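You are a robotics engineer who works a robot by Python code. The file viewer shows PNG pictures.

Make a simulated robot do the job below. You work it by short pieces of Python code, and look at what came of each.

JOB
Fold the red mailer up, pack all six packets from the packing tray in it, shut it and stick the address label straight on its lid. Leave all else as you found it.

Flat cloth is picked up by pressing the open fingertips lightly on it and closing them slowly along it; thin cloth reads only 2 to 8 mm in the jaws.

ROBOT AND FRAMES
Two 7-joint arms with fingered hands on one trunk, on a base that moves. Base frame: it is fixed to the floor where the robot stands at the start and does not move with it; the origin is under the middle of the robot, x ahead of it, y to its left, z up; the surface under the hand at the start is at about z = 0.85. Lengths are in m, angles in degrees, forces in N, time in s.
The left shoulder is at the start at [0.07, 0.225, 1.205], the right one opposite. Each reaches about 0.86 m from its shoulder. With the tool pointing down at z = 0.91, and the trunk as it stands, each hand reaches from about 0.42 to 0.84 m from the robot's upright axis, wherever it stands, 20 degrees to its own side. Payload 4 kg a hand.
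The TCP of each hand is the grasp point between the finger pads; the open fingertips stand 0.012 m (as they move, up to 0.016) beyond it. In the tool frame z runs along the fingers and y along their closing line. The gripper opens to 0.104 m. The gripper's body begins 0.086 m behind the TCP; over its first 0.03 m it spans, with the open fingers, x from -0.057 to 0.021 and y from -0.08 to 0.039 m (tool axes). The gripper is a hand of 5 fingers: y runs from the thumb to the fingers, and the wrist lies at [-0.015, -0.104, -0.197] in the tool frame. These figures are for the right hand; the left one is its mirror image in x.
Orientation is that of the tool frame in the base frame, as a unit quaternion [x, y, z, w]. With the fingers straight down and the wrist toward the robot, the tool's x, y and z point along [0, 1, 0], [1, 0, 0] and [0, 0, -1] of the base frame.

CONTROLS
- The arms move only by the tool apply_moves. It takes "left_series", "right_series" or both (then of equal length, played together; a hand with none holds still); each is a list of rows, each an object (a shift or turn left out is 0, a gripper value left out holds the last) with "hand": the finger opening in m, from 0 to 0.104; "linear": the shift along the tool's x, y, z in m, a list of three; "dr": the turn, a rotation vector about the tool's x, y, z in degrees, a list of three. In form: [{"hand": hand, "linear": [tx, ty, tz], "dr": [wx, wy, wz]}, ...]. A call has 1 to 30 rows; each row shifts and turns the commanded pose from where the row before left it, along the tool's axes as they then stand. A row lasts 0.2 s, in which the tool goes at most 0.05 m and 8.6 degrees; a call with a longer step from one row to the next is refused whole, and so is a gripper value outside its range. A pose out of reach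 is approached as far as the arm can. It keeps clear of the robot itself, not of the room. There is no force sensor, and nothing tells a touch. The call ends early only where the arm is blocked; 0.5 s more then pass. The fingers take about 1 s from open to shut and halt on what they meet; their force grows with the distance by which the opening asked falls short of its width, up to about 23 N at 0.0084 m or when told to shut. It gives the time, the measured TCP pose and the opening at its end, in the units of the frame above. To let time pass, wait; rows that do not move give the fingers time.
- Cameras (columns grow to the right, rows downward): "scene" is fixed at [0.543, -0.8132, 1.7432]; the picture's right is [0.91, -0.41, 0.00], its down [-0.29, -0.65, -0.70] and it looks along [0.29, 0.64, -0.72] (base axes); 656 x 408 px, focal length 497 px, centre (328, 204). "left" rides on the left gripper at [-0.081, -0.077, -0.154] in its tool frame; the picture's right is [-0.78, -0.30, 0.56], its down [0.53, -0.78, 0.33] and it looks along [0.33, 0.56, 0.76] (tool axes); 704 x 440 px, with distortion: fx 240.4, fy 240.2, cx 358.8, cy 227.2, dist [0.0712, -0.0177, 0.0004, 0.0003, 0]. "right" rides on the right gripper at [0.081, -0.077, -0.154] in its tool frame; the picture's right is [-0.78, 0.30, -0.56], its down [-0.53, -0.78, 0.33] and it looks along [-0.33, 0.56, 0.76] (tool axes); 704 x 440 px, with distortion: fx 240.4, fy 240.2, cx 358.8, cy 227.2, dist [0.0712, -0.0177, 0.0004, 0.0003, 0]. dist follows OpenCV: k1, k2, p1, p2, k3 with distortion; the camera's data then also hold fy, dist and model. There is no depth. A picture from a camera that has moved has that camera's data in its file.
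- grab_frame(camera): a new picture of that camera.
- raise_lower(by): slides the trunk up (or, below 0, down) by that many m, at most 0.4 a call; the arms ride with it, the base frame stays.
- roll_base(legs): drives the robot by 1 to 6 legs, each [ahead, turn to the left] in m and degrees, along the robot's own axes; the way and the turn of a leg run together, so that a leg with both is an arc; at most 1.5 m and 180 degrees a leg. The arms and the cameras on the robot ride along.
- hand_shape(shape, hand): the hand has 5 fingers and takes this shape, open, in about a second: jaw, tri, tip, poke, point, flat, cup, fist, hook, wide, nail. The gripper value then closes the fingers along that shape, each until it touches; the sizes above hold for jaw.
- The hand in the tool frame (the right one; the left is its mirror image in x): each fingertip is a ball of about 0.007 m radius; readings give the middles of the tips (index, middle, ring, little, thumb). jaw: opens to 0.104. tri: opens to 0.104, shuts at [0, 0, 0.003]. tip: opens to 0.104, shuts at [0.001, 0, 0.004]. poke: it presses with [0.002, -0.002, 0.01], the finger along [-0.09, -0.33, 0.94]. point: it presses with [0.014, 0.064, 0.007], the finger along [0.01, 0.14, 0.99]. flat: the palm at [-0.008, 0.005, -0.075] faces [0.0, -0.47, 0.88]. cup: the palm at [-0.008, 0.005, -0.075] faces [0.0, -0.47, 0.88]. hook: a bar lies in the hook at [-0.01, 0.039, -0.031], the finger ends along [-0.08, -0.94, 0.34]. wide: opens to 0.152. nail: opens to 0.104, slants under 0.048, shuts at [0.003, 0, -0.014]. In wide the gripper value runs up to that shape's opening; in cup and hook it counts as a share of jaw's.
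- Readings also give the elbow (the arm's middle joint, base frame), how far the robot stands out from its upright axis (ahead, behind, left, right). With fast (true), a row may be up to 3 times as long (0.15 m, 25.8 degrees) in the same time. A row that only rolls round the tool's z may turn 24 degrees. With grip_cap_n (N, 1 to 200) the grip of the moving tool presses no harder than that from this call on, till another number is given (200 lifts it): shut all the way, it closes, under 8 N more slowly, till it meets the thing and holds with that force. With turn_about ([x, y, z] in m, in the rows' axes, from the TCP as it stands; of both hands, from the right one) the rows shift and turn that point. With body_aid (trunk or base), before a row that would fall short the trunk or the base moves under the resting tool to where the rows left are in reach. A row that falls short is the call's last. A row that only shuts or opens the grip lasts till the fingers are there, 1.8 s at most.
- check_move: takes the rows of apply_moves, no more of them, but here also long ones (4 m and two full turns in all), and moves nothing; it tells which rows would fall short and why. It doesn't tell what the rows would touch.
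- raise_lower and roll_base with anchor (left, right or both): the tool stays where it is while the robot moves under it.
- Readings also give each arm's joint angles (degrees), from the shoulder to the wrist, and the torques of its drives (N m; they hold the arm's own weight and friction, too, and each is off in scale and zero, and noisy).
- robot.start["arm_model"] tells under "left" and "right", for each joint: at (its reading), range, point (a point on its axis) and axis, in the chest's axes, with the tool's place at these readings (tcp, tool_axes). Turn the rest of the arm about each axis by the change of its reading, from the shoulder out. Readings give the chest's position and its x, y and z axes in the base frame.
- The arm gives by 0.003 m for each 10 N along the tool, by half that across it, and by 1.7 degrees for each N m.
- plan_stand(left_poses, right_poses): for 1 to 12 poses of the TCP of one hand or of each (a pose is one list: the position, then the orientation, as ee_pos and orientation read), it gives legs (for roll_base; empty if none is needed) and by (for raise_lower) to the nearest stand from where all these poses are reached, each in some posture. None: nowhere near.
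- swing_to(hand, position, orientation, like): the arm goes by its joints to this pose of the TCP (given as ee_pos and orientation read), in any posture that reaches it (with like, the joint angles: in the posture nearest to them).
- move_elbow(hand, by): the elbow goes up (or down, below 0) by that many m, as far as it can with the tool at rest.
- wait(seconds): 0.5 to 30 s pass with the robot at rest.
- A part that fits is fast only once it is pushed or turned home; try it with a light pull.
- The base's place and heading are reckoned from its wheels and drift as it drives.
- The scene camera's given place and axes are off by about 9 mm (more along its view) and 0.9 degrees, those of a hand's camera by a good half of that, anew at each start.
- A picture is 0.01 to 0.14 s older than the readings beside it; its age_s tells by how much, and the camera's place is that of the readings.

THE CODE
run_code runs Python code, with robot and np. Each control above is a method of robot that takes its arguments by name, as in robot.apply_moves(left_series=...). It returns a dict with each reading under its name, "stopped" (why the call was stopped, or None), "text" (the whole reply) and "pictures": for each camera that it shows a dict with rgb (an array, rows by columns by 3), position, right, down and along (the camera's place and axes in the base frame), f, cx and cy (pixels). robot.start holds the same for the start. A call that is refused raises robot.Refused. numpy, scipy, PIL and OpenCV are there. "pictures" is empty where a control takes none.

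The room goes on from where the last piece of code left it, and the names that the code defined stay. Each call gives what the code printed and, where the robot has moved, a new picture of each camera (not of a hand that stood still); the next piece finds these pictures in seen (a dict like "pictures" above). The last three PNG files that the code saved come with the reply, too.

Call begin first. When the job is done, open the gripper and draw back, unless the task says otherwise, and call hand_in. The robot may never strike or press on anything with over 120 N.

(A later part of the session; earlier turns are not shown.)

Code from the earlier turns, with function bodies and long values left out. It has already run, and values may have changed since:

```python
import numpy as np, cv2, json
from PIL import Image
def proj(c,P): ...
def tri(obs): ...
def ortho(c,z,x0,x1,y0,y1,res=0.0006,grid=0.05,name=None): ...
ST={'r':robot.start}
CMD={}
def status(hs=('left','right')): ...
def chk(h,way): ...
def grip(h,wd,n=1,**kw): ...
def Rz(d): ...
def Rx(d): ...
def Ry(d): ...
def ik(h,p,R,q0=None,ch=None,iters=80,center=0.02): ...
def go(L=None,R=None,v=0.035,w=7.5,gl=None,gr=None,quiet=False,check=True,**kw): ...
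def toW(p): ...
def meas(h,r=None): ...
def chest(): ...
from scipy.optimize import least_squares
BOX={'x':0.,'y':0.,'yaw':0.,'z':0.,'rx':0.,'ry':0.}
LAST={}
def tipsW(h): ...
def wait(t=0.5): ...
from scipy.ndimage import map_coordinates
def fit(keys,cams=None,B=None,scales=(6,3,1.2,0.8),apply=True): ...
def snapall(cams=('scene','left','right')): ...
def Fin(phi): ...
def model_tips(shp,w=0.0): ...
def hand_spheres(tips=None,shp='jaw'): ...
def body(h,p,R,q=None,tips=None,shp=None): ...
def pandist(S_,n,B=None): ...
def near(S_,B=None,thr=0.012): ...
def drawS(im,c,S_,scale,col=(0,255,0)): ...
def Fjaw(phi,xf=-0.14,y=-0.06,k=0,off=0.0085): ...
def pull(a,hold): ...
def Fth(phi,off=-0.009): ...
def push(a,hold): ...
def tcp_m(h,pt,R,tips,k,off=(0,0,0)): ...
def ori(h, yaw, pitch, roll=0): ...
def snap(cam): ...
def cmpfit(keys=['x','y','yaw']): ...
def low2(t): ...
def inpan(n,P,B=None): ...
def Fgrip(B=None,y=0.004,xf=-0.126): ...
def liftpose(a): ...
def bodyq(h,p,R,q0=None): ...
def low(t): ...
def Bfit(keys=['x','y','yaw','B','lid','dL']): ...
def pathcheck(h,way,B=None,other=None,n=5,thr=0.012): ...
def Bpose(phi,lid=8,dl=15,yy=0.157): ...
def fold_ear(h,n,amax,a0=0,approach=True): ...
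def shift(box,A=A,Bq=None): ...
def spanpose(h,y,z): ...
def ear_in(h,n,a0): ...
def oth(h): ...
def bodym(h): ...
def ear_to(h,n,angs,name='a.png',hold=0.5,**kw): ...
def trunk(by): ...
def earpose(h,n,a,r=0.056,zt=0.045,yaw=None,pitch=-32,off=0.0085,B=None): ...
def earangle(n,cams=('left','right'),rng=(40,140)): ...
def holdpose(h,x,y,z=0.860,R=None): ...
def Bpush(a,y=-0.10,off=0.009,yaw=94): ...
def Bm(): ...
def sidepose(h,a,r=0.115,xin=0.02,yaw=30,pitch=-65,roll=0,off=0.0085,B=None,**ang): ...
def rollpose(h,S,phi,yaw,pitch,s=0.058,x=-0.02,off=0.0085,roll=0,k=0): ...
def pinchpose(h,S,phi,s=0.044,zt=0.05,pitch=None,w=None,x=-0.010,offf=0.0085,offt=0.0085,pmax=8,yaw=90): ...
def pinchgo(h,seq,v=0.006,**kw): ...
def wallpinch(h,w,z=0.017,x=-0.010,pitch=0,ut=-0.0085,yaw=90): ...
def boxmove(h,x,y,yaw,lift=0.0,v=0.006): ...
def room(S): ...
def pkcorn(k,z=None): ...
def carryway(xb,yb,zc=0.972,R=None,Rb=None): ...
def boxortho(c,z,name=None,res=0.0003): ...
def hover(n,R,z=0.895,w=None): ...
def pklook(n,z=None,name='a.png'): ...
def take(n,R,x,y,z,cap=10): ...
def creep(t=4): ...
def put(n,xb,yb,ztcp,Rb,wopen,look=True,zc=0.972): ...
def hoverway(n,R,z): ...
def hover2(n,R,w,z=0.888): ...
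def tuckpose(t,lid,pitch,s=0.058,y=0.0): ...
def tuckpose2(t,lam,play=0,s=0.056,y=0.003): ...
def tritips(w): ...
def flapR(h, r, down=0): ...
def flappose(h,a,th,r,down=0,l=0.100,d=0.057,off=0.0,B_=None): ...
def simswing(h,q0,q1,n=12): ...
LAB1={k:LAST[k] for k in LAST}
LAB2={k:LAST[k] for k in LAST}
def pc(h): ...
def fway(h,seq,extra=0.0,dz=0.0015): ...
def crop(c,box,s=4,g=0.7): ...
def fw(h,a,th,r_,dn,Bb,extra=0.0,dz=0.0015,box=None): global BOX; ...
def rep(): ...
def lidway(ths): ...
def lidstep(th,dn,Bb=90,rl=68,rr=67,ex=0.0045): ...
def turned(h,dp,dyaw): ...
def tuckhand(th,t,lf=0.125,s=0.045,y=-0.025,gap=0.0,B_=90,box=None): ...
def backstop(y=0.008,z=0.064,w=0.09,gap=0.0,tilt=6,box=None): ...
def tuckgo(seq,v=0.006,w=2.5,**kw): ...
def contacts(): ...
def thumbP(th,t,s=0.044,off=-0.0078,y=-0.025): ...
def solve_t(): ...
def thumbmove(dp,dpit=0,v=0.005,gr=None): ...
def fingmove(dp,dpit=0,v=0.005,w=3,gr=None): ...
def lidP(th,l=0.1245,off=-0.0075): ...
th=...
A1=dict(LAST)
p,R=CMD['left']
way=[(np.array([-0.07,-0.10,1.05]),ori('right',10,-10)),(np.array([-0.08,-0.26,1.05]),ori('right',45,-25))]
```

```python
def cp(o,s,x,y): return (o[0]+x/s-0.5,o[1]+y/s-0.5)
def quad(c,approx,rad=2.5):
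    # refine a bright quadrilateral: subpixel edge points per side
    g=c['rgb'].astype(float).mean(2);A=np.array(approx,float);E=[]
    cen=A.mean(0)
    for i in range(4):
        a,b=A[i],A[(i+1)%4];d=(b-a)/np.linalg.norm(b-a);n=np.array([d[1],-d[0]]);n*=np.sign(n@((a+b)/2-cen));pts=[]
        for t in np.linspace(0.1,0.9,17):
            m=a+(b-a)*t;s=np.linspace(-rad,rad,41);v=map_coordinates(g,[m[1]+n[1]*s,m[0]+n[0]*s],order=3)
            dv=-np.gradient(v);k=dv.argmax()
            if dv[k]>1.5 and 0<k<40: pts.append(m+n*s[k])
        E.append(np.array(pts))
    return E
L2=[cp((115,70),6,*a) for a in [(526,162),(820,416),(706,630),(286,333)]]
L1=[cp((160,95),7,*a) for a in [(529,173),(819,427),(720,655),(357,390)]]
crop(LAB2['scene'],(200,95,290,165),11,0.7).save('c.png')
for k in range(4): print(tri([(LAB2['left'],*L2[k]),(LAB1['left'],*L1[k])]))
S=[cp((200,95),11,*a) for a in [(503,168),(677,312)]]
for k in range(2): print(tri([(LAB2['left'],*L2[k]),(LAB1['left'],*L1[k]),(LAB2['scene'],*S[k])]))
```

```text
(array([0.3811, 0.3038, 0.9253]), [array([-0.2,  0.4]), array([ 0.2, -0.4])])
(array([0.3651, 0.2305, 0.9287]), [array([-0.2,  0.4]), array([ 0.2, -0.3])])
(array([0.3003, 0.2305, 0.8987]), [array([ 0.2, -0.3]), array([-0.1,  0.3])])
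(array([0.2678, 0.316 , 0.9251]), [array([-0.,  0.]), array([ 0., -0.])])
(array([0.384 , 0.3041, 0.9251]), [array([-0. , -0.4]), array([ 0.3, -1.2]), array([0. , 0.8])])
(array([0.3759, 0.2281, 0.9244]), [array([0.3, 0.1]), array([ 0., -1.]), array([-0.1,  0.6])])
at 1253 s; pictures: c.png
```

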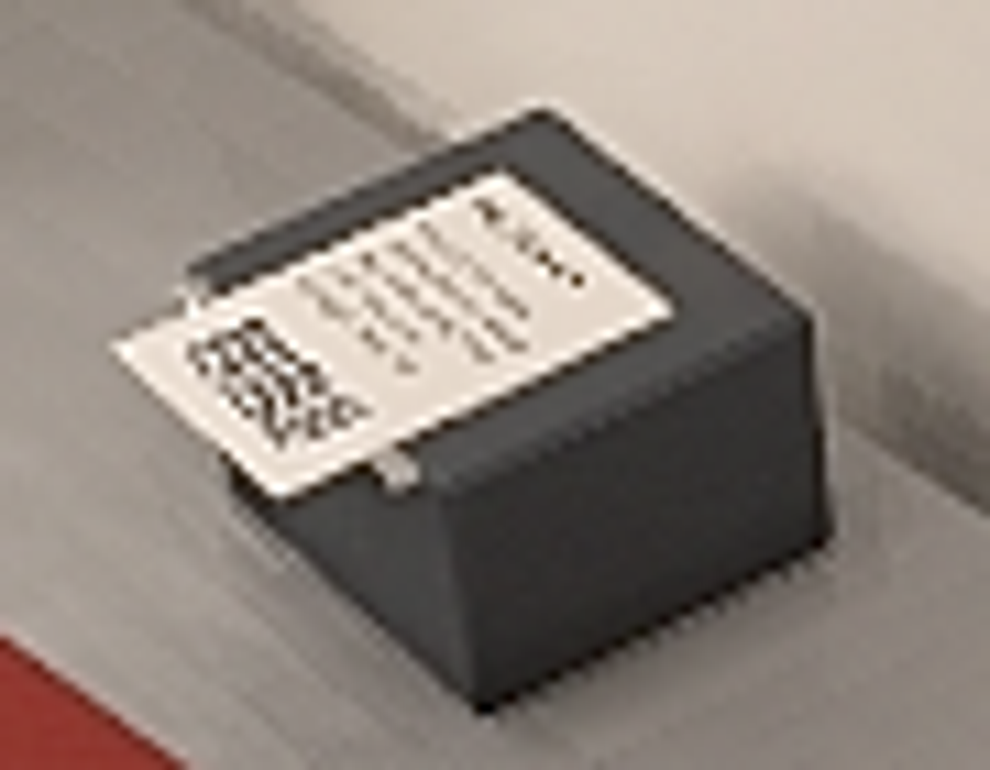

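```python
S=[cp((200,95),11,*a) for a in [(503,168),(677,312),(278,500),(106,346)]]
def labcorners(x):
    cx,cy,cz,yaw,pit,rol,a,b=x;R=Rz(yaw)@Ry(pit)@Rx(rol)
    return np.array([[a/2,b/2,0],[a/2,-b/2,0],[-a/2,-b/2,0],[-a/2,b/2,0]])@R.T+[cx,cy,cz]
def labfit(obs,x0,free):
    x0=np.array(x0,float)
    def f(v):
        x=x0.copy();x[free]=v;C=labcorners(x);o=[]
        for c,E in obs:
            for i in range(4):
                if len(E[i])==0: continue
                P=proj(c,C[i]+(C[(i+1)%4]-C[i])*np.linspace(-0.1,1.1,25)[:,None])
                for e in E[i]:
                    k=np.clip(np.linalg.norm(P-e,axis=1).argmin(),0,23);d=P[k+1]-P[k];d/=np.linalg.norm(d);o.append(d[0]*(e-P[k])[1]-d[1]*(e-P[k])[0])
        return np.array(o)
    s=least_squares(f,x0[free],loss='soft_l1',f_scale=0.4,x_scale=np.array([.001,.001,.001,1,1,1,.001,.001])[free]);x=x0.copy();x[free]=s.x
    print('label',np.round(x,4),'res %.2f'%np.median(np.abs(s.fun)));return x
obs=[(LAB2['left'],quad(LAB2['left'],L2)),(LAB1['left'],quad(LAB1['left'],L1)),(LAB2['scene'],quad(LAB2['scene'],S))]
LB=labfit(obs,[0.322,0.272,0.925,-6,0,0,0.115,0.076],list(range(8)))
LB=labfit(obs,[0.322,0.272,0.925,-6,0,0,0.115,0.076],[0,1,2,3,6,7]);print(labcorners(LB))
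for nm,a,b in [('far-left',(465,66),(541,104)),('far-right',(895,443),(818,318)),('near-right',(820,628),(440,490)),('near-left',(238,188),(183,268)),('bottom near-right',(637,790),(484,716)),('bar right',(780,612),(398,478))]:
    print(nm,tri([(LAB2['left'],*cp((115,70),6,*a)),(LAB2['scene'],*cp((200,95),11,*b))]))
```

```text
label [ 0.3223  0.2723  0.9245 -6.1425  0.3735 -0.0923  0.1163  0.0759] res 0.36
label [ 0.3222  0.2723  0.9245 -6.1364  0.      0.      0.115   0.0759] res 0.37
[[0.3834 0.3039 0.9245]
 [0.3753 0.2285 0.9245]
 [0.261  0.2407 0.9245]
 [0.2691 0.3162 0.9245]]
far-left (array([0.4118, 0.3226, 0.9227]), [array([ 0.1, -1.2]), array([0. , 0.5])])
far-right (array([0.4021, 0.2054, 0.9209]), [array([ 0.1, -0.6]), array([-0. ,  0.4])])
near-right (array([0.2915, 0.2169, 0.9233]), [array([ 0.3, -1. ]), array([-0.1,  0.6])])
near-left (array([0.3046, 0.3334, 0.9226]), [array([ 0.1, -0.8]), array([0. , 0.3])])
bottom near-right (array([0.2944, 0.2174, 0.8513]), [array([ 0.1, -0.4]), array([-0.1,  0.2])])
bar right (array([0.2867, 0.2266, 0.9241]), [array([ 0.3, -1.2]), array([-0.1,  0.6])])
at 1253 s; pictures: none, as the robot has not moved
```

```python
crop('scene',(430,260,590,380),7,0.8).save('a.png')
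fit(['x','y','yaw'],cams=['scene','right'])
im=ortho(LAST['scene'],0.9285,-0.11,0.11,-0.14,0.16,0.0004,0.02)
(im if isinstance(im,Image.Image) else Image.fromarray(im)).save('b.png')
im=ortho(LAST['left'],0.9285,-0.11,0.11,-0.14,0.16,0.0004,0.02)
(im if isinstance(im,Image.Image) else Image.fromarray(im)).save('c.png')
```

```text
fit x=0.0001(0.0003) y=0.0134(0.0003) yaw=1.7(0.2) med res 0.72 n 569
at 1253 s; pictures: a.png, b.png, c.png
```

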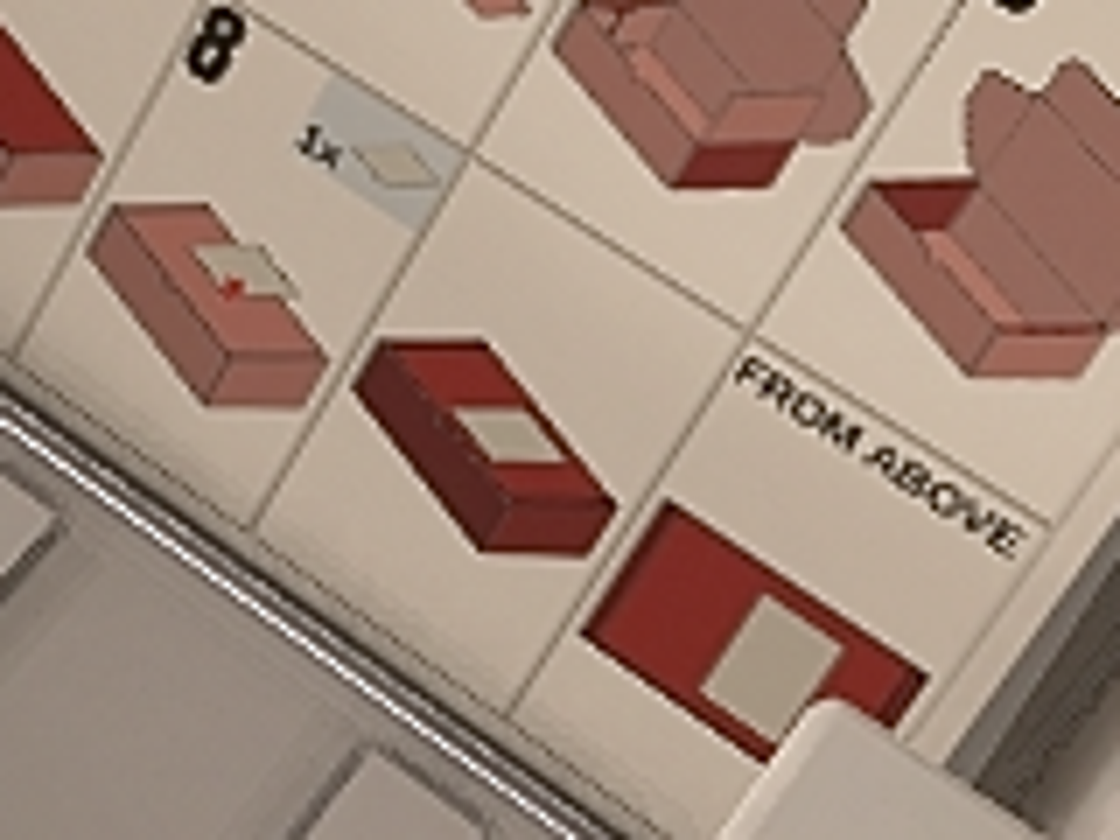

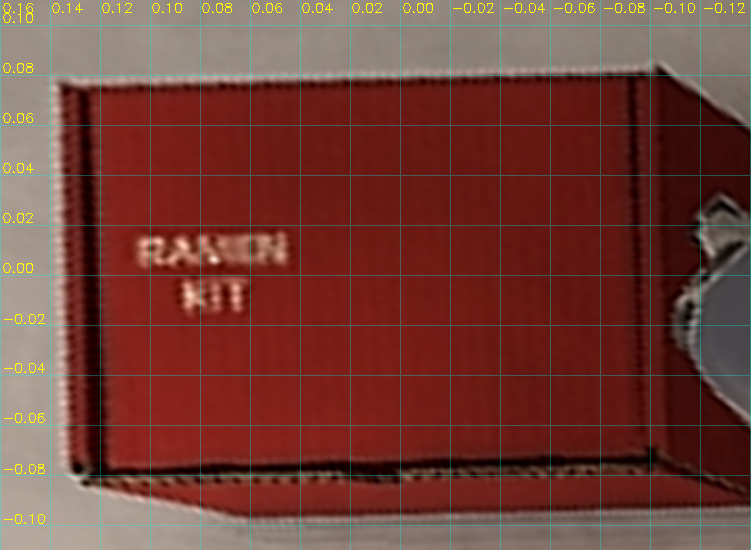

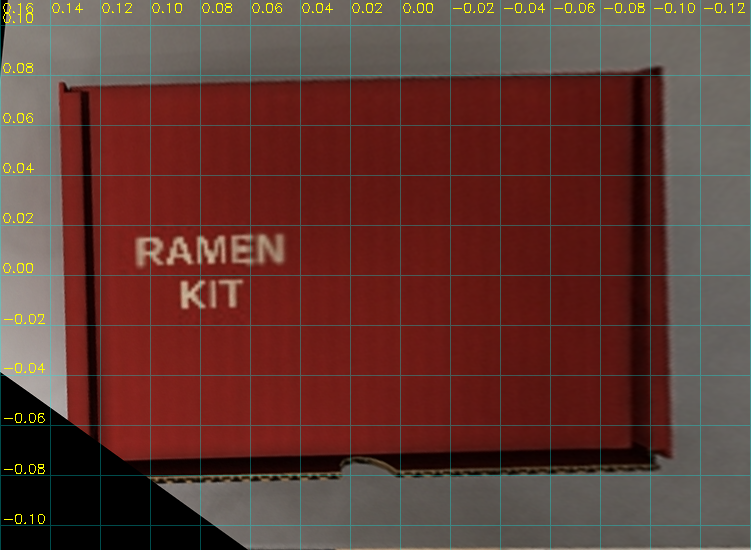

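```python
PRN=dict(c=np.array([0.3525,0.2695,0.886]),h=np.array([0.056,0.0595,0.0375]),R=Rz(-6.1))
def boxd(S_,bx):
    v=np.abs((S_[:,:3]-bx['c'])@bx['R'])-bx['h'];return (np.linalg.norm(np.maximum(v,0),axis=1)+np.minimum(v.max(1),0)-S_[:,3])
DTR=dict(c=np.array([0.03,0.56,0.865]),h=np.array([0.21,0.15,0.02]),R=np.eye(3))
def env(S_):
    a=boxd(S_,PRN);b=boxd(S_,DTR);z=np.where(S_[:,0]+S_[:,3]>-0.161,S_[:,2]-S_[:,3]-0.849,1)
    return 'printer %.0f#%d dump %.0f table %.0f#%d'%(a.min()*1000,a.argmin(),b.min()*1000,z.min()*1000,z.argmin())
RL=Rz(LB[3]);LC=LB[:3].copy()
def labpinch(phi,depth=0.017,back=0.0,up=0.0):
    R=RL@ori('left',0,-(90-phi));c=LC+RL@np.array([-0.0575+depth-back,0,up])
    return c-R@np.array([0,0,0.003]),R
print(np.round(labpinch(27)[1],2))
for phi in (24,27,30):
    p,R=labpinch(phi)
    for q0 in ([30,10,0,40,0,30,0],[30,10,0,40,90,-30,-90],[30,10,0,40,-90,30,90],[40,10,-60,40,90,-40,-60]):
        q,e,ea,mg=ik('left',p,R,q0=q0,center=0.005)
        for w_ in (0.0,0.024):
            S_=body('left',p,R,q,tritips(w_),'tri')
            print(phi,w_,np.round(q),'%.3f %.0f'%(e,mg),env(S_),near(S_,None,0.03))
p,R=CMD['left']
way=[(np.array([0.11,0.16,1.04]),ori('left',55,-20)),(np.array([0.16,0.27,1.03]),ori('left',15,-50)),labpinch(33,back=0.07,up=0.03)]
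chk('left',way+[labpinch(27,back=0.04),labpinch(27)])
pathcheck('left',way,thr=0.03,n=4)
```

```text
[[ 0.11  0.45  0.89]
 [ 0.99 -0.05 -0.1 ]
 [ 0.    0.89 -0.45]]
24 0.0 [ 41.  12. -13.  34.   2.  30.  16.] 0.000 32 printer 6#44 dump 51 table 15#0 ['table 15#0']
24 0.024 [ 41.  12. -13.  34.   2.  30.  16.] 0.000 32 printer 12#44 dump 51 table 15#0 ['table 15#0']
24 0.0 [  45.   -4.   45.   34.  104.  -41. -140.] 0.000 19 printer 6#44 dump 51 table 15#0 ['table 15#0']
24 0.024 [  45.   -4.   45.   34.  104.  -41. -140.] 0.000 19 printer 12#44 dump 51 table 15#0 ['table 15#0']
24 0.0 [ 42.   0.  28.  34. -56.  36.  36.] 0.000 23 printer 6#44 dump 51 table 15#0 ['table 15#0']
24 0.024 [ 42.   0.  28.  34. -56.  36.  36.] 0.000 23 printer 12#44 dump 51 table 15#0 ['table 15#0']
24 0.0 [  45.   -3.   42.   34.  107.  -40. -140.] 0.000 20 printer 6#44 dump 51 table 15#0 ['table 15#0']
24 0.024 [  45.   -3.   42.   34.  107.  -40. -140.] 0.000 20 printer 12#44 dump 51 table 15#0 ['table 15#0']
27 0.0 [ 39.  13. -14.  39.   2.  24.  17.] 0.000 36 printer 6#44 dump 55 table 27#0 ['table 27#0']
27 0.024 [ 39.  13. -14.  39.   2.  24.  17.] 0.000 36 printer 11#44 dump 55 table 27#0 ['table 27#0']
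27 0.0 [  43.   -4.   39.   39.  103.  -36. -133.] 0.000 19 printer 6#44 dump 55 table 27#0 ['table 27#0']
27 0.024 [  43.   -4.   39.   39.  103.  -36. -133.] 0.000 19 printer 11#44 dump 55 table 27#0 ['table 27#0']
27 0.0 [ 41.   1.  24.  39. -59.  31.  43.] 0.000 24 printer 6#44 dump 55 table 27#0 ['table 27#0']
27 0.024 [ 41.   1.  24.  39. -59.  31.  43.] 0.000 24 printer 11#44 dump 55 table 27#0 ['table 27#0']
27 0.0 [  43.   -3.   37.   39.  106.  -35. -134.] 0.000 20 printer 6#44 dump 55 table 27#0 ['table 27#0']
27 0.024 [  43.   -3.   37.   39.  106.  -35. -134.] 0.000 20 printer 11#44 dump 55 table 27#0 ['table 27#0']
30 0.0 [ 39.  14. -15.  42.   2.  19.  19.] 0.000 37 printer 5#44 dump 60 table 38#0 []
30 0.024 [ 39.  14. -15.  42.   2.  19.  19.] 0.000 37 printer 11#44 dump 60 table 38#0 []
30 0.0 [  41.   -3.   33.   42.  102.  -30. -126.] 0.000 20 printer 5#44 dump 60 table 38#0 []
30 0.024 [  41.   -3.   33.   42.  102.  -30. -126.] 0.000 20 printer 11#44 dump 60 table 38#0 []
30 0.0 [ 39.   1.  20.  42. -62.  26.  50.] 0.000 24 printer 5#44 dump 60 table 38#0 []
30 0.024 [ 39.   1.  20.  42. -62.  26.  50.] 0.000 24 printer 11#44 dump 60 table 38#0 []
30 0.0 [  41.   -2.   31.   42.  104.  -30. -126.] 0.000 21 printer 5#44 dump 60 table 38#0 []
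30 0.024 [  41.   -2.   31.   42.  104.  -30. -126.] 0.000 21 printer 11#44 dump 60 table 38#0 []
every row is in reach
left fingertips at the last pose, as now bent (base frame): [[0.758, 0.284, 0.969], [0.753, 0.3, 0.969], [0.673, 0.293, 0.944], [0.663, 0.302, 0.946], [0.709, 0.279, 0.876]]
at 1253 s; pictures: scene
```

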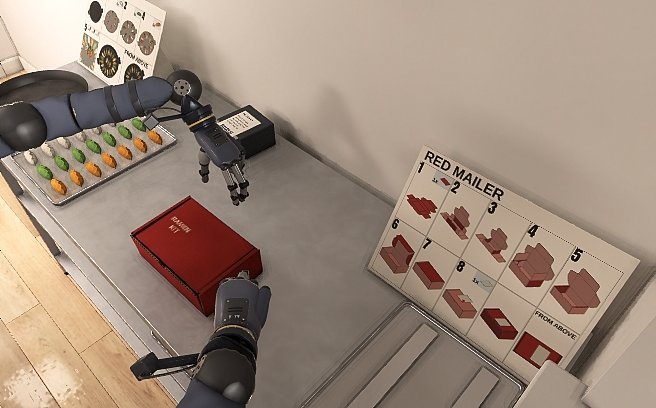

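```python
grip('left',0.026)
go(L=way,v=0.03,w=6)
print(env(bodym('left')),chest()[0],toW(ST['r']['left_elbow']))
snapall()
def drawlab(c,x,scale=1.5,box=None,extra=None):
    a=np.ascontiguousarray(c['rgb']).astype(np.uint8);o=np.zeros(2)
    if box: a=a[box[1]:box[3],box[0]:box[2]];o=np.array(box[:2])
    a=cv2.resize(a,None,fx=scale,fy=scale,interpolation=cv2.INTER_CUBIC)
    for xx,col in [(x,(0,255,255))]+([(extra,(0,255,0))] if extra is not None else []):
        C=labcorners(xx)
        for i in range(4):
            P=proj(c,C[i]+(C[(i+1)%4]-C[i])*np.linspace(0,1,12)[:,None])
            if np.isfinite(P).all(): cv2.polylines(a,[np.round(((P-o+0.5)*scale-0.5)*16).astype(np.int32)],False,col,1,cv2.LINE_AA,4)
    return Image.fromarray(a)
drawlab(LAST['left'],LB).save('a.png')
```

```text
left pos [0.2085 0.2858 0.9543] err mm [-1.3  1.4 -1.8] ang 0.2 w 0.0268 tri q [22.9, 21.5, -12.1, 75.2, 11.2, -0.6, 13.3]
printer 80#35 dump 57 table 68#76 [-0.5345  0.0143  1.2444] [-0.3188  0.3498  0.9722]
at 1259 s; pictures: scene, left, a.png
```

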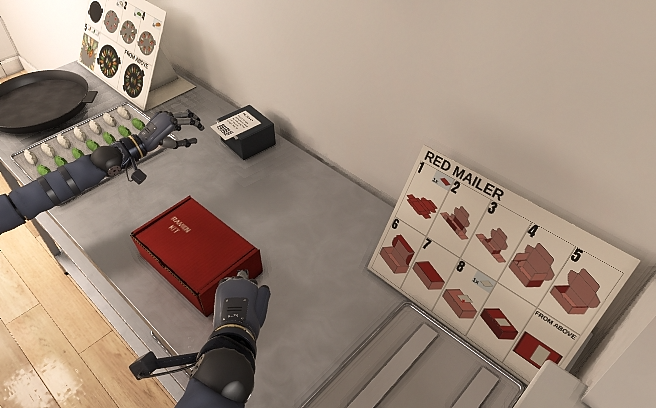

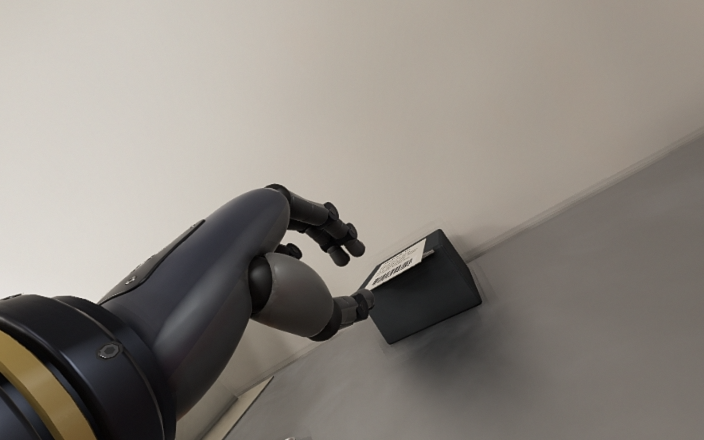

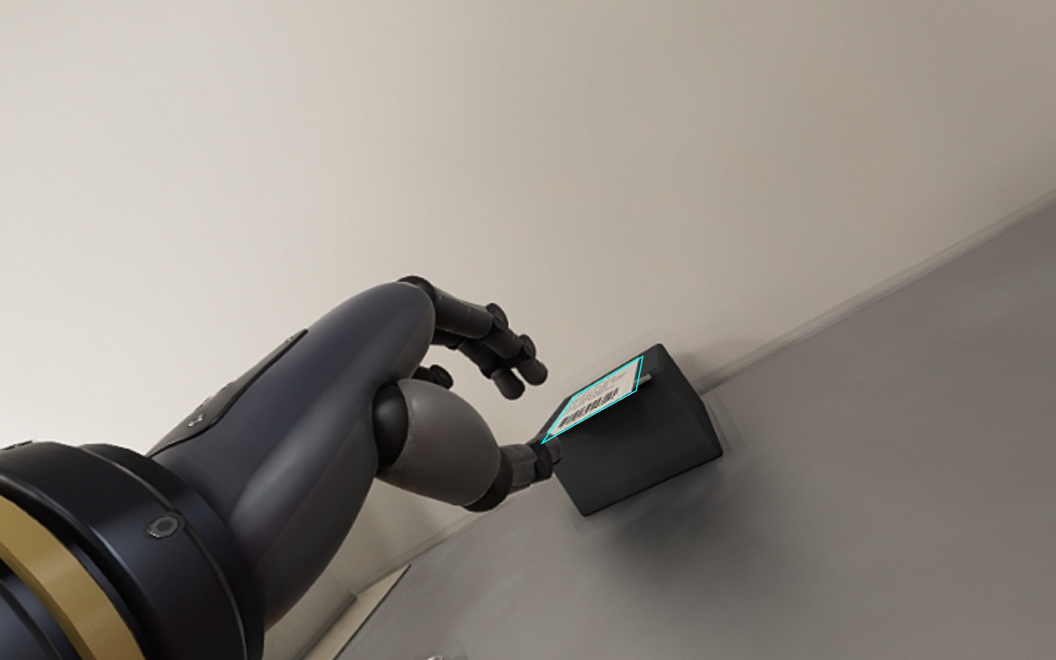

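```python
def up(P,dz): return (P[0]+[0,0,dz],P[1])
go(L=[up(labpinch(27,back=0.04),0.002)],v=0.015,w=4);print(env(bodym('left')))
go(L=[up(labpinch(27),0.002)],v=0.01,w=4);wait(0.5);status(['left']);print(env(bodym('left')),chest()[0])
T=tipsW('left');print('tips in label frame',np.round((T[[0,1,4]]-LC)@RL+[0.0575,0,0],4))
snapall()
drawlab(LAST['left'],LB,4,(270,170,500,350)).save('a.png');drawlab(LAST['scene'],LB,6,(130,90,290,200)).save('b.png')
```

```text
left pos [0.2392 0.2824 0.9273] err mm [-0.3  1.2 -0.5] ang 0.3 w 0.0268 tri q [29.0, 17.0, -13.4, 56.6, 9.5, 17.2, 12.0]
printer 42#35 dump 51 table 28#0
left pos [0.28   0.2778 0.9264] err mm [ 0.7  0.8 -1.4] ang 0.2 w 0.0268 tri q [39.6, 14.5, -17.1, 39.5, 8.5, 23.8, 13.8]
left pos [0.2801 0.2778 0.9265] err mm [ 0.8  0.9 -1.3] ang 0.2 w 0.0268 tri q [39.6, 14.5, -17.1, 39.6, 8.5, 23.6, 13.8]
printer 12#35 dump 54 table 27#0 [-0.5334  0.0129  1.2451]
tips in label frame [[ 0.0282 -0.0077  0.0179]
 [ 0.0277  0.0103  0.0184]
 [ 0.0083  0.0011 -0.0182]]
at 1262 s; pictures: scene, left, a.png, b.png
```

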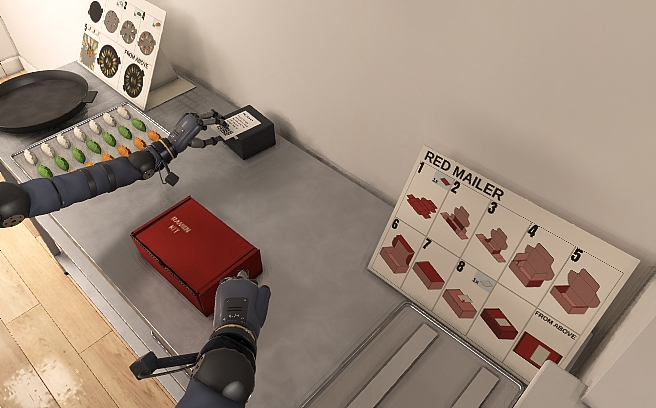

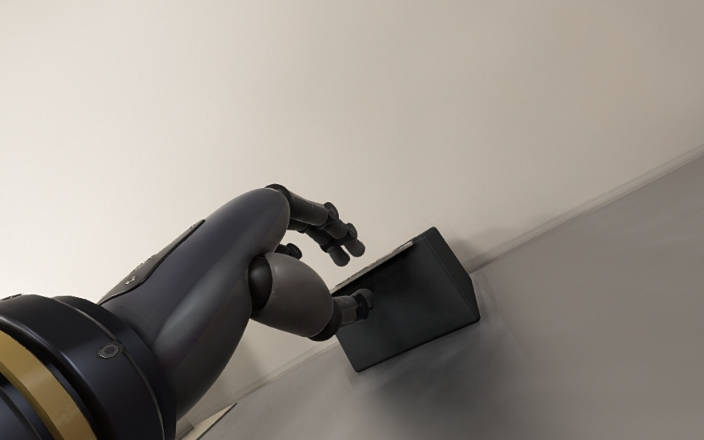

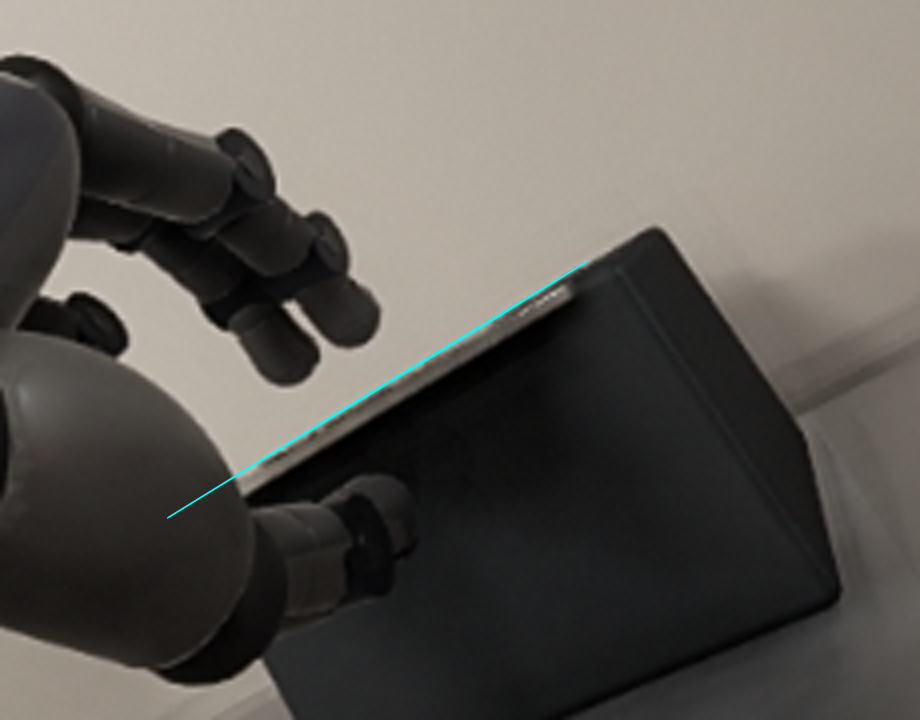

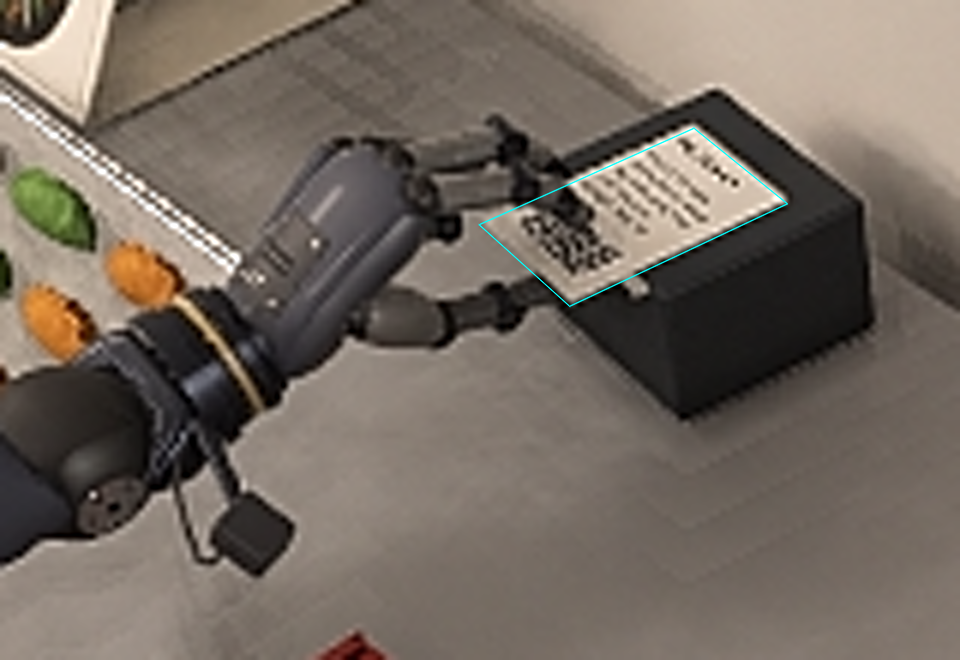

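```python
grip('left',0.012,grip_cap_n=5);grip('left',0.006);print(ST['r']['left_fingertips'])
grip('left',0.0,n=3);wait(0.5);status(['left']);print(ST['r']['left_fingertips'])
T=tipsW('left');print('tips in label frame',np.round((T[[0,1,4]]-LC)@RL+[0.0575,0,0],4))
snapall()
drawlab(LAST['left'],LB,4,(270,170,500,350)).save('a.png');drawlab(LAST['scene'],LB,6,(130,90,290,200)).save('b.png')
```

```text
[[-0.0082, 0.009, 0.0029], [0.0093, 0.0082, 0.0024], [0.0244, -0.0064, -0.0591], [0.0359, -0.0071, -0.0649], [-0.0001, -0.0073, 0.0017]]
left pos [0.2799 0.2779 0.9266] err mm [ 0.6  0.9 -1.2] ang 0.2 w 0.0074 tri q [39.6, 14.5, -17.1, 39.6, 8.5, 23.7, 13.8]
[[-0.0082, 0.009, 0.0029], [0.0093, 0.0082, 0.0024], [0.0254, -0.0049, -0.0638], [0.037, -0.0053, -0.069], [-0.0001, -0.0073, 0.0017]]
tips in label frame [[ 0.0215 -0.0072  0.0089]
 [ 0.0207  0.0103  0.0083]
 [ 0.0131  0.0009 -0.0052]]
at 1266 s; pictures: scene, left, a.png, b.png
```

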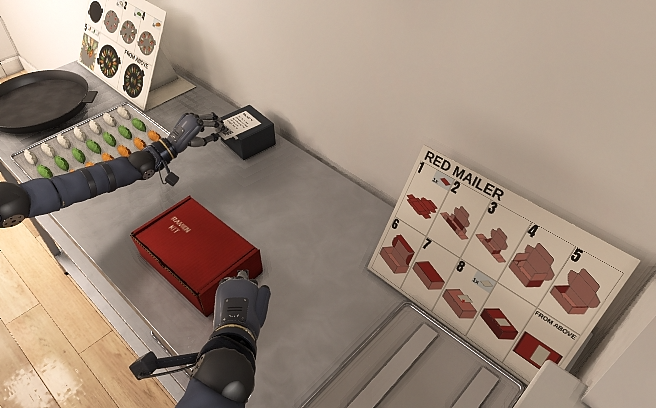

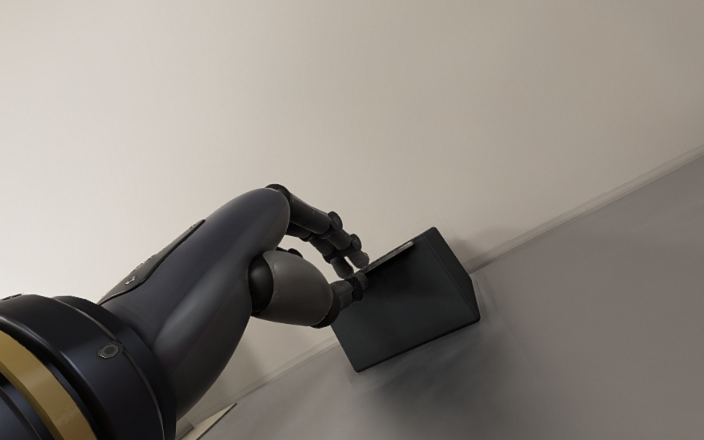

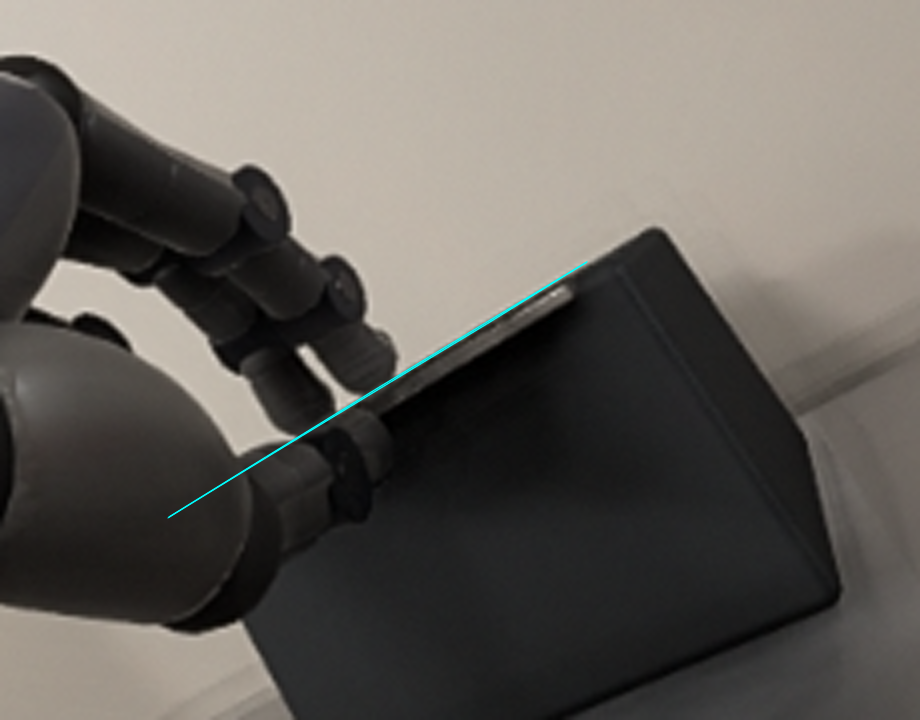

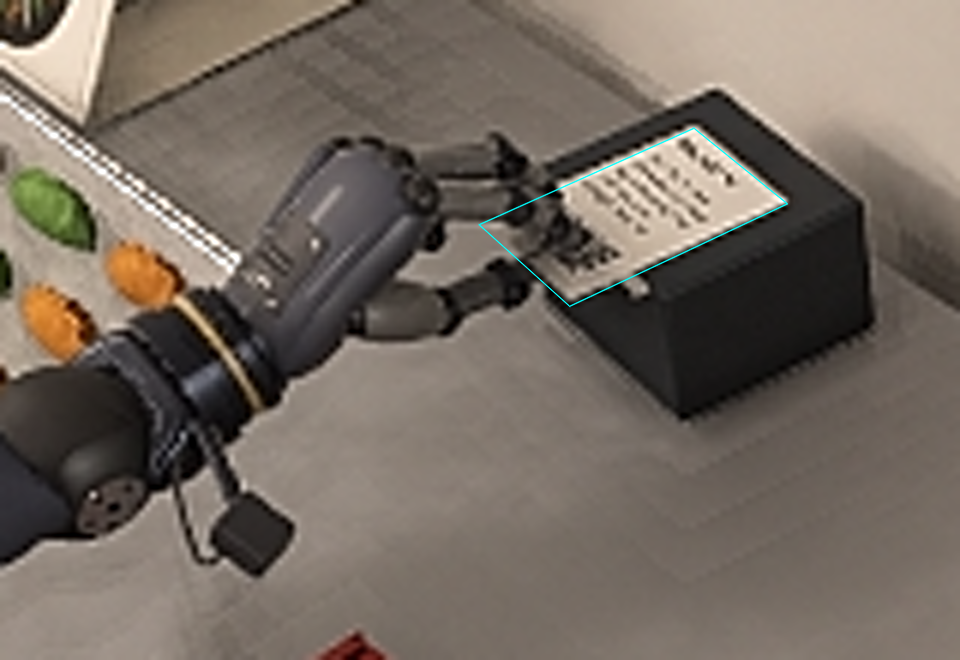

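```python
p,R=CMD['left'];PL0=(p.copy(),R.copy())
go(L=(p+[0.0008,0,0.015],R),v=0.004);wait(0.5);status(['left']);print(ST['r']['left_fingertips'])
snapall()
drawlab(LAST['left'],LB,4,(270,170,500,350)).save('a.png');drawlab(LAST['scene'],LB,6,(130,90,290,200)).save('b.png')
```

```text
left pos [0.2796 0.2776 0.9416] err mm [-0.5  0.7 -1.2] ang 0.2 w 0.0072 tri q [38.9, 15.2, -16.7, 43.6, 8.7, 20.4, 13.9]
left pos [0.2795 0.2777 0.9414] err mm [-0.6  0.8 -1.4] ang 0.2 w 0.0072 tri q [38.9, 15.3, -16.7, 43.6, 8.7, 20.5, 13.9]
[[-0.0086, 0.0069, 0.0024], [0.0093, 0.0082, 0.0024], [0.0254, -0.0049, -0.0638], [0.037, -0.0053, -0.069], [-0.0001, -0.0073, 0.0017]]
at 1267 s; pictures: scene, left, a.png, b.png
```

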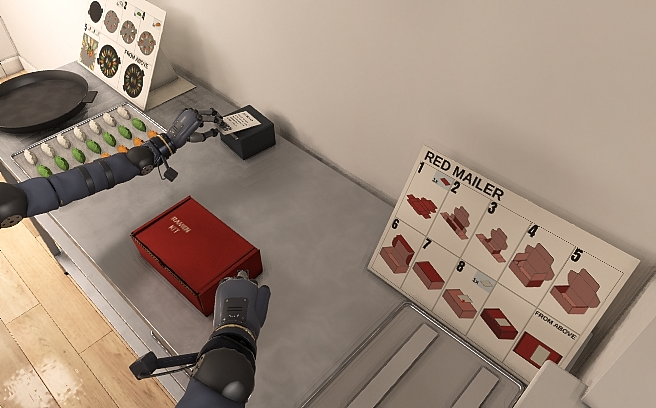

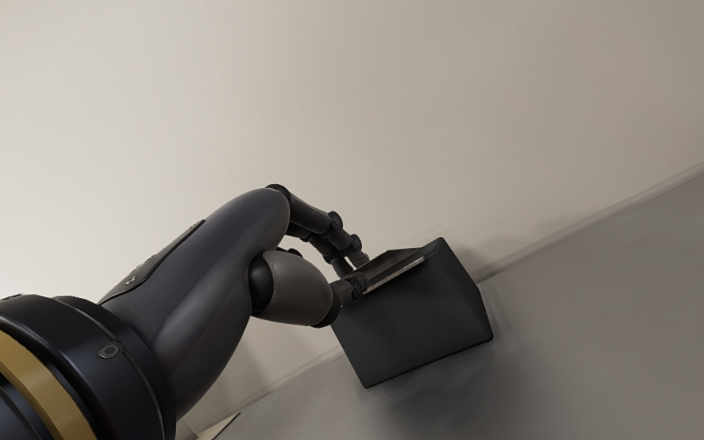

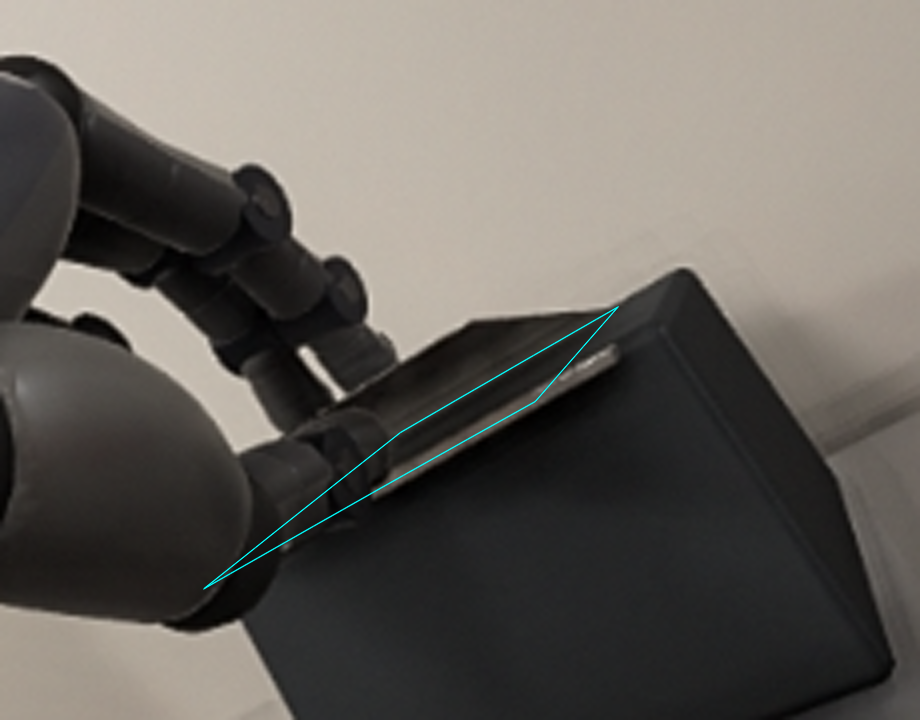

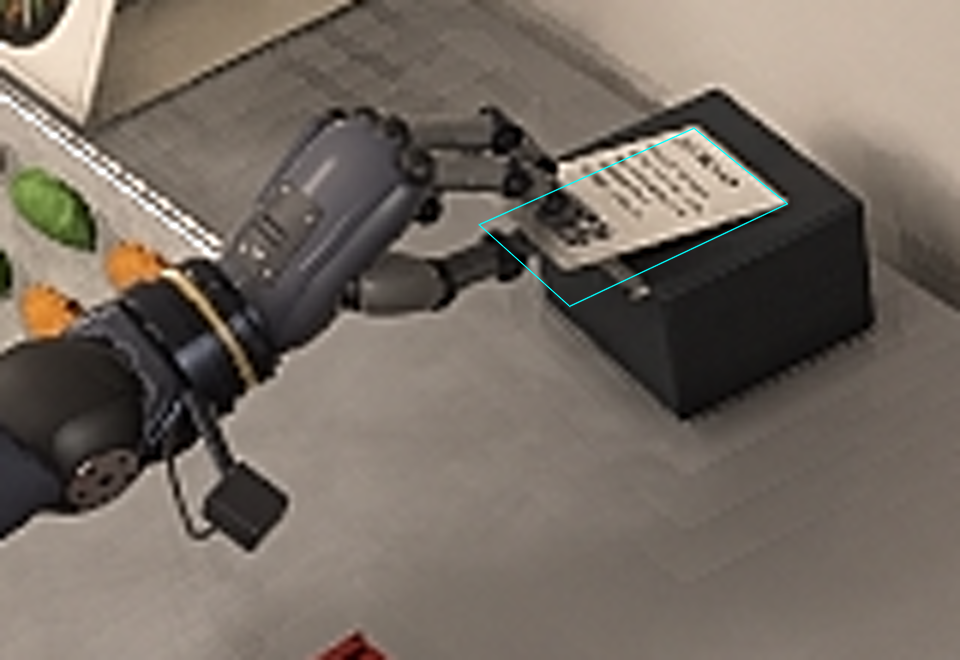

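```python
def lp(phi,dx,dz):
    p,R=labpinch(phi,back=-dx,up=dz);return (p+[0,0,0.002],R)
way=[lp(24,0.004,0.030),lp(19,0.008,0.045),lp(15,0.006,0.065),lp(12,-0.005,0.09)]
for P in way:
    q,e,ea,mg=ik('left',*P,center=0.001,iters=20);print(env(body('left',*P,q)),round(mg))
go(L=way,v=0.007,w=2);wait(0.5);status(['left']);print(ST['r']['left_fingertips'])
snapall()
drawlab(LAST['left'],LB,4,(270,170,500,350)).save('a.png');drawlab(LAST['scene'],LB,6,(130,60,290,180)).save('b.png')
```

```text
printer 23#72 dump 64 table 47#0 38
printer 35#72 dump 62 table 42#0 37
printer 54#71 dump 65 table 47#0 37
printer 80#70 dump 72 table 60#0 37
left pos [0.2749 0.2792 1.0152] err mm [ 0.9  1.7 -1.9] ang 0.3 w 0.0053 tri q [38.4, 14.4, -12.7, 47.2, 9.3, 31.3, 10.9]
left pos [0.2745 0.2793 1.0163] err mm [ 0.5  1.8 -0.8] ang 0.2 w 0.0054 tri q [38.3, 14.4, -12.7, 47.1, 9.3, 31.4, 10.9]
[[-0.0078, 0.0065, 0.0033], [0.0092, 0.0071, 0.003], [0.0254, -0.0049, -0.0638], [0.037, -0.0053, -0.069], [-0.0004, -0.0064, 0.0005]]
at 1271 s; pictures: scene, left, a.png, b.png
```

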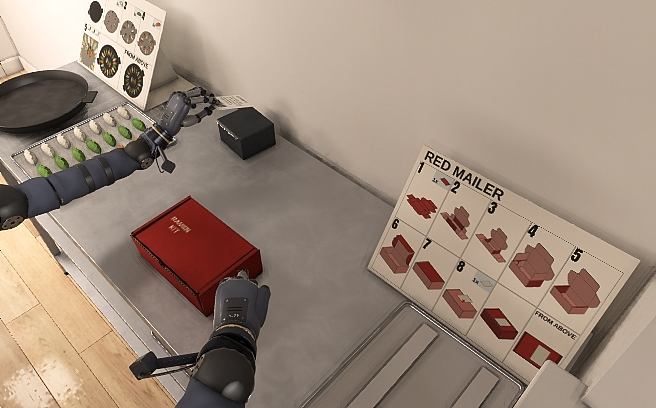

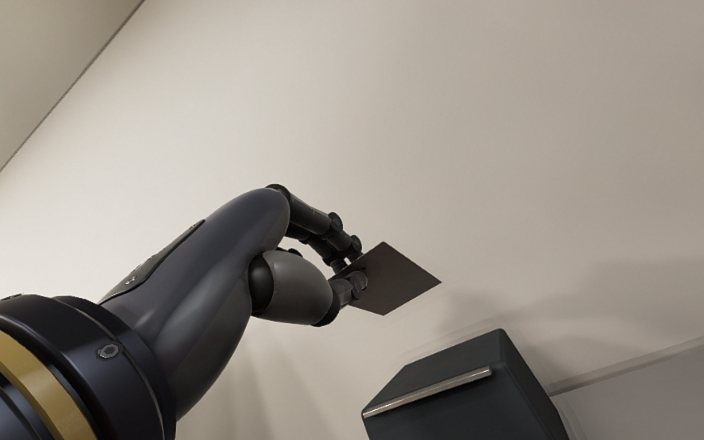

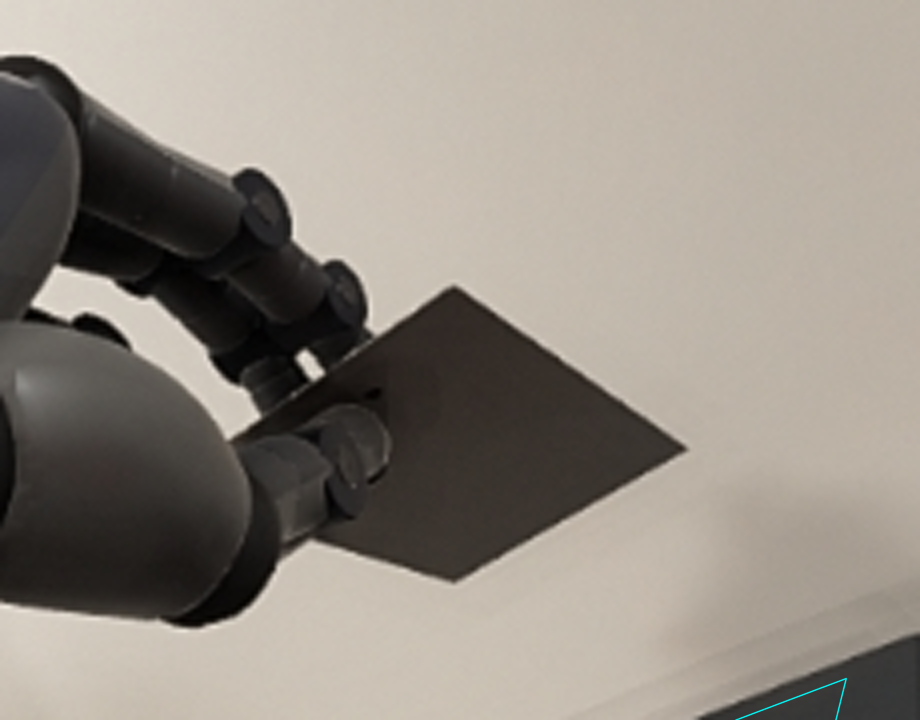

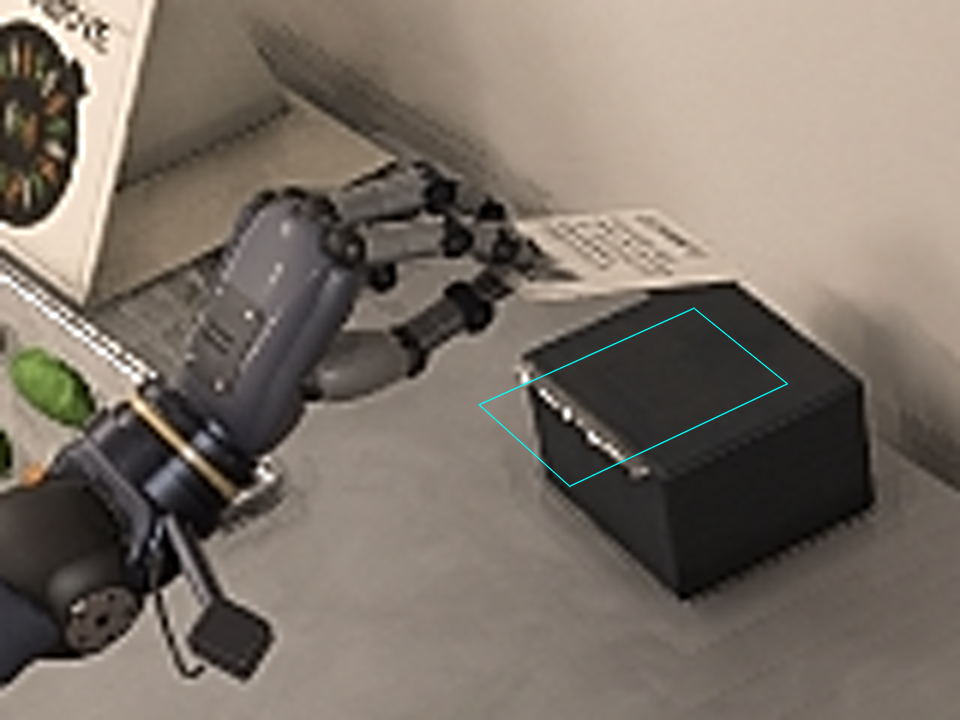

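```python
def edges(c,x,sign,rad=2.5,sides=(0,1,2,3),rng_=None,thr=1.2):
    g=c['rgb'].astype(float).mean(2)*sign;C=labcorners(x);cen=proj(c,C.mean(0));E=[]
    for i in range(4):
        pts=[]
        if i in sides:
            lo,hi=(rng_ or {}).get(i,(0.08,0.92))
            for t in np.linspace(lo,hi,15):
                m=proj(c,C[i]+(C[(i+1)%4]-C[i])*t);d=proj(c,C[i]+(C[(i+1)%4]-C[i])*(t+0.02))-m;d/=np.linalg.norm(d);n=np.array([d[1],-d[0]]);n*=np.sign(n@(m-cen))
                s=np.linspace(-rad,rad,int(rad*16)+1);v=map_coordinates(g,[m[1]+n[1]*s,m[0]+n[0]*s],order=3);dv=-np.gradient(v);k=dv.argmax()
                if dv[k]>thr and 0<k<len(s)-1: pts.append(m+n*s[k])
        E.append(np.array(pts))
    return E
def cornerfit(obs,x0,prior=None):
    def f(v):
        x=np.r_[v,0.115,0.076];C=labcorners(x);o=[(proj(c,C[k])-uv) for c,k,uv in obs]
        return np.concatenate(o)
    s=least_squares(f,np.array(x0[:6],float),x_scale=[.001,.001,.001,1,1,1]);print(np.round(s.x,4),np.round(s.fun,1));return np.r_[s.x,0.115,0.076]
cl=LAST['left'];cs=LAST['scene']
o=[(cl,2,cp((270,170),4,454,286)),(cl,1,cp((270,170),4,688,449)),(cl,0,cp((270,170),4,455,581)),(cs,0,cp((130,60),6,660,210)),(cs,1,cp((130,60),6,743,285)),(cs,2,cp((130,60),6,517,298))]
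LH=cornerfit(o,[0.315,0.273,0.995,-6,25,0])
RNG={2:(0.05,0.35),3:(0.65,0.95)}
LH=labfit([(cl,edges(cl,LH,-1,rng_=RNG)),(cs,edges(cs,LH,1,sides=(0,1,3),rng_={3:(0.4,0.9)},thr=0.6))],LH,[0,1,2,3,4,5])
def inhand(x):
    p,R=meas('left');Rl=Rz(x[3])@Ry(x[4])@Rx(x[5]);return R.T@(x[:3]-p),R.T@Rl
LT=inhand(LH);print(LT)
T=tipsW('left');Rl=Rz(LH[3])@Ry(LH[4])@Rx(LH[5]);print('tips in label frame',np.round((T[[0,1,4]]-LH[:3])@Rl+[0.0575,0,0],4))
drawlab(LAST['left'],LH,4,(270,170,500,350)).save('a.png');drawlab(LAST['scene'],LH,6,(130,60,290,180)).save('b.png')
```

```text
[ 0.315   0.2758  0.9998 -6.6612 17.8701 -2.3641] [-0.7 -0.2  0.6  0.  -0.6  0.1 -0.4  0.3  1.6 -0.7  1.   1.5]
label [ 0.3168  0.2759  0.9997 -6.509  18.0866 -2.8202  0.115   0.076 ] res 0.16
(array([ 0.001 , -0.0074,  0.0449]), array([[-0.0095,  0.9989,  0.0449],
       [-0.1047, -0.0457,  0.9935],
       [ 0.9945,  0.0048,  0.1051]]))
tips in label frame [[ 0.0148 -0.0096  0.009 ]
 [ 0.0143  0.0074  0.0103]
 [ 0.0133 -0.0016 -0.0038]]
at 1271 s; pictures: a.png, b.png
```

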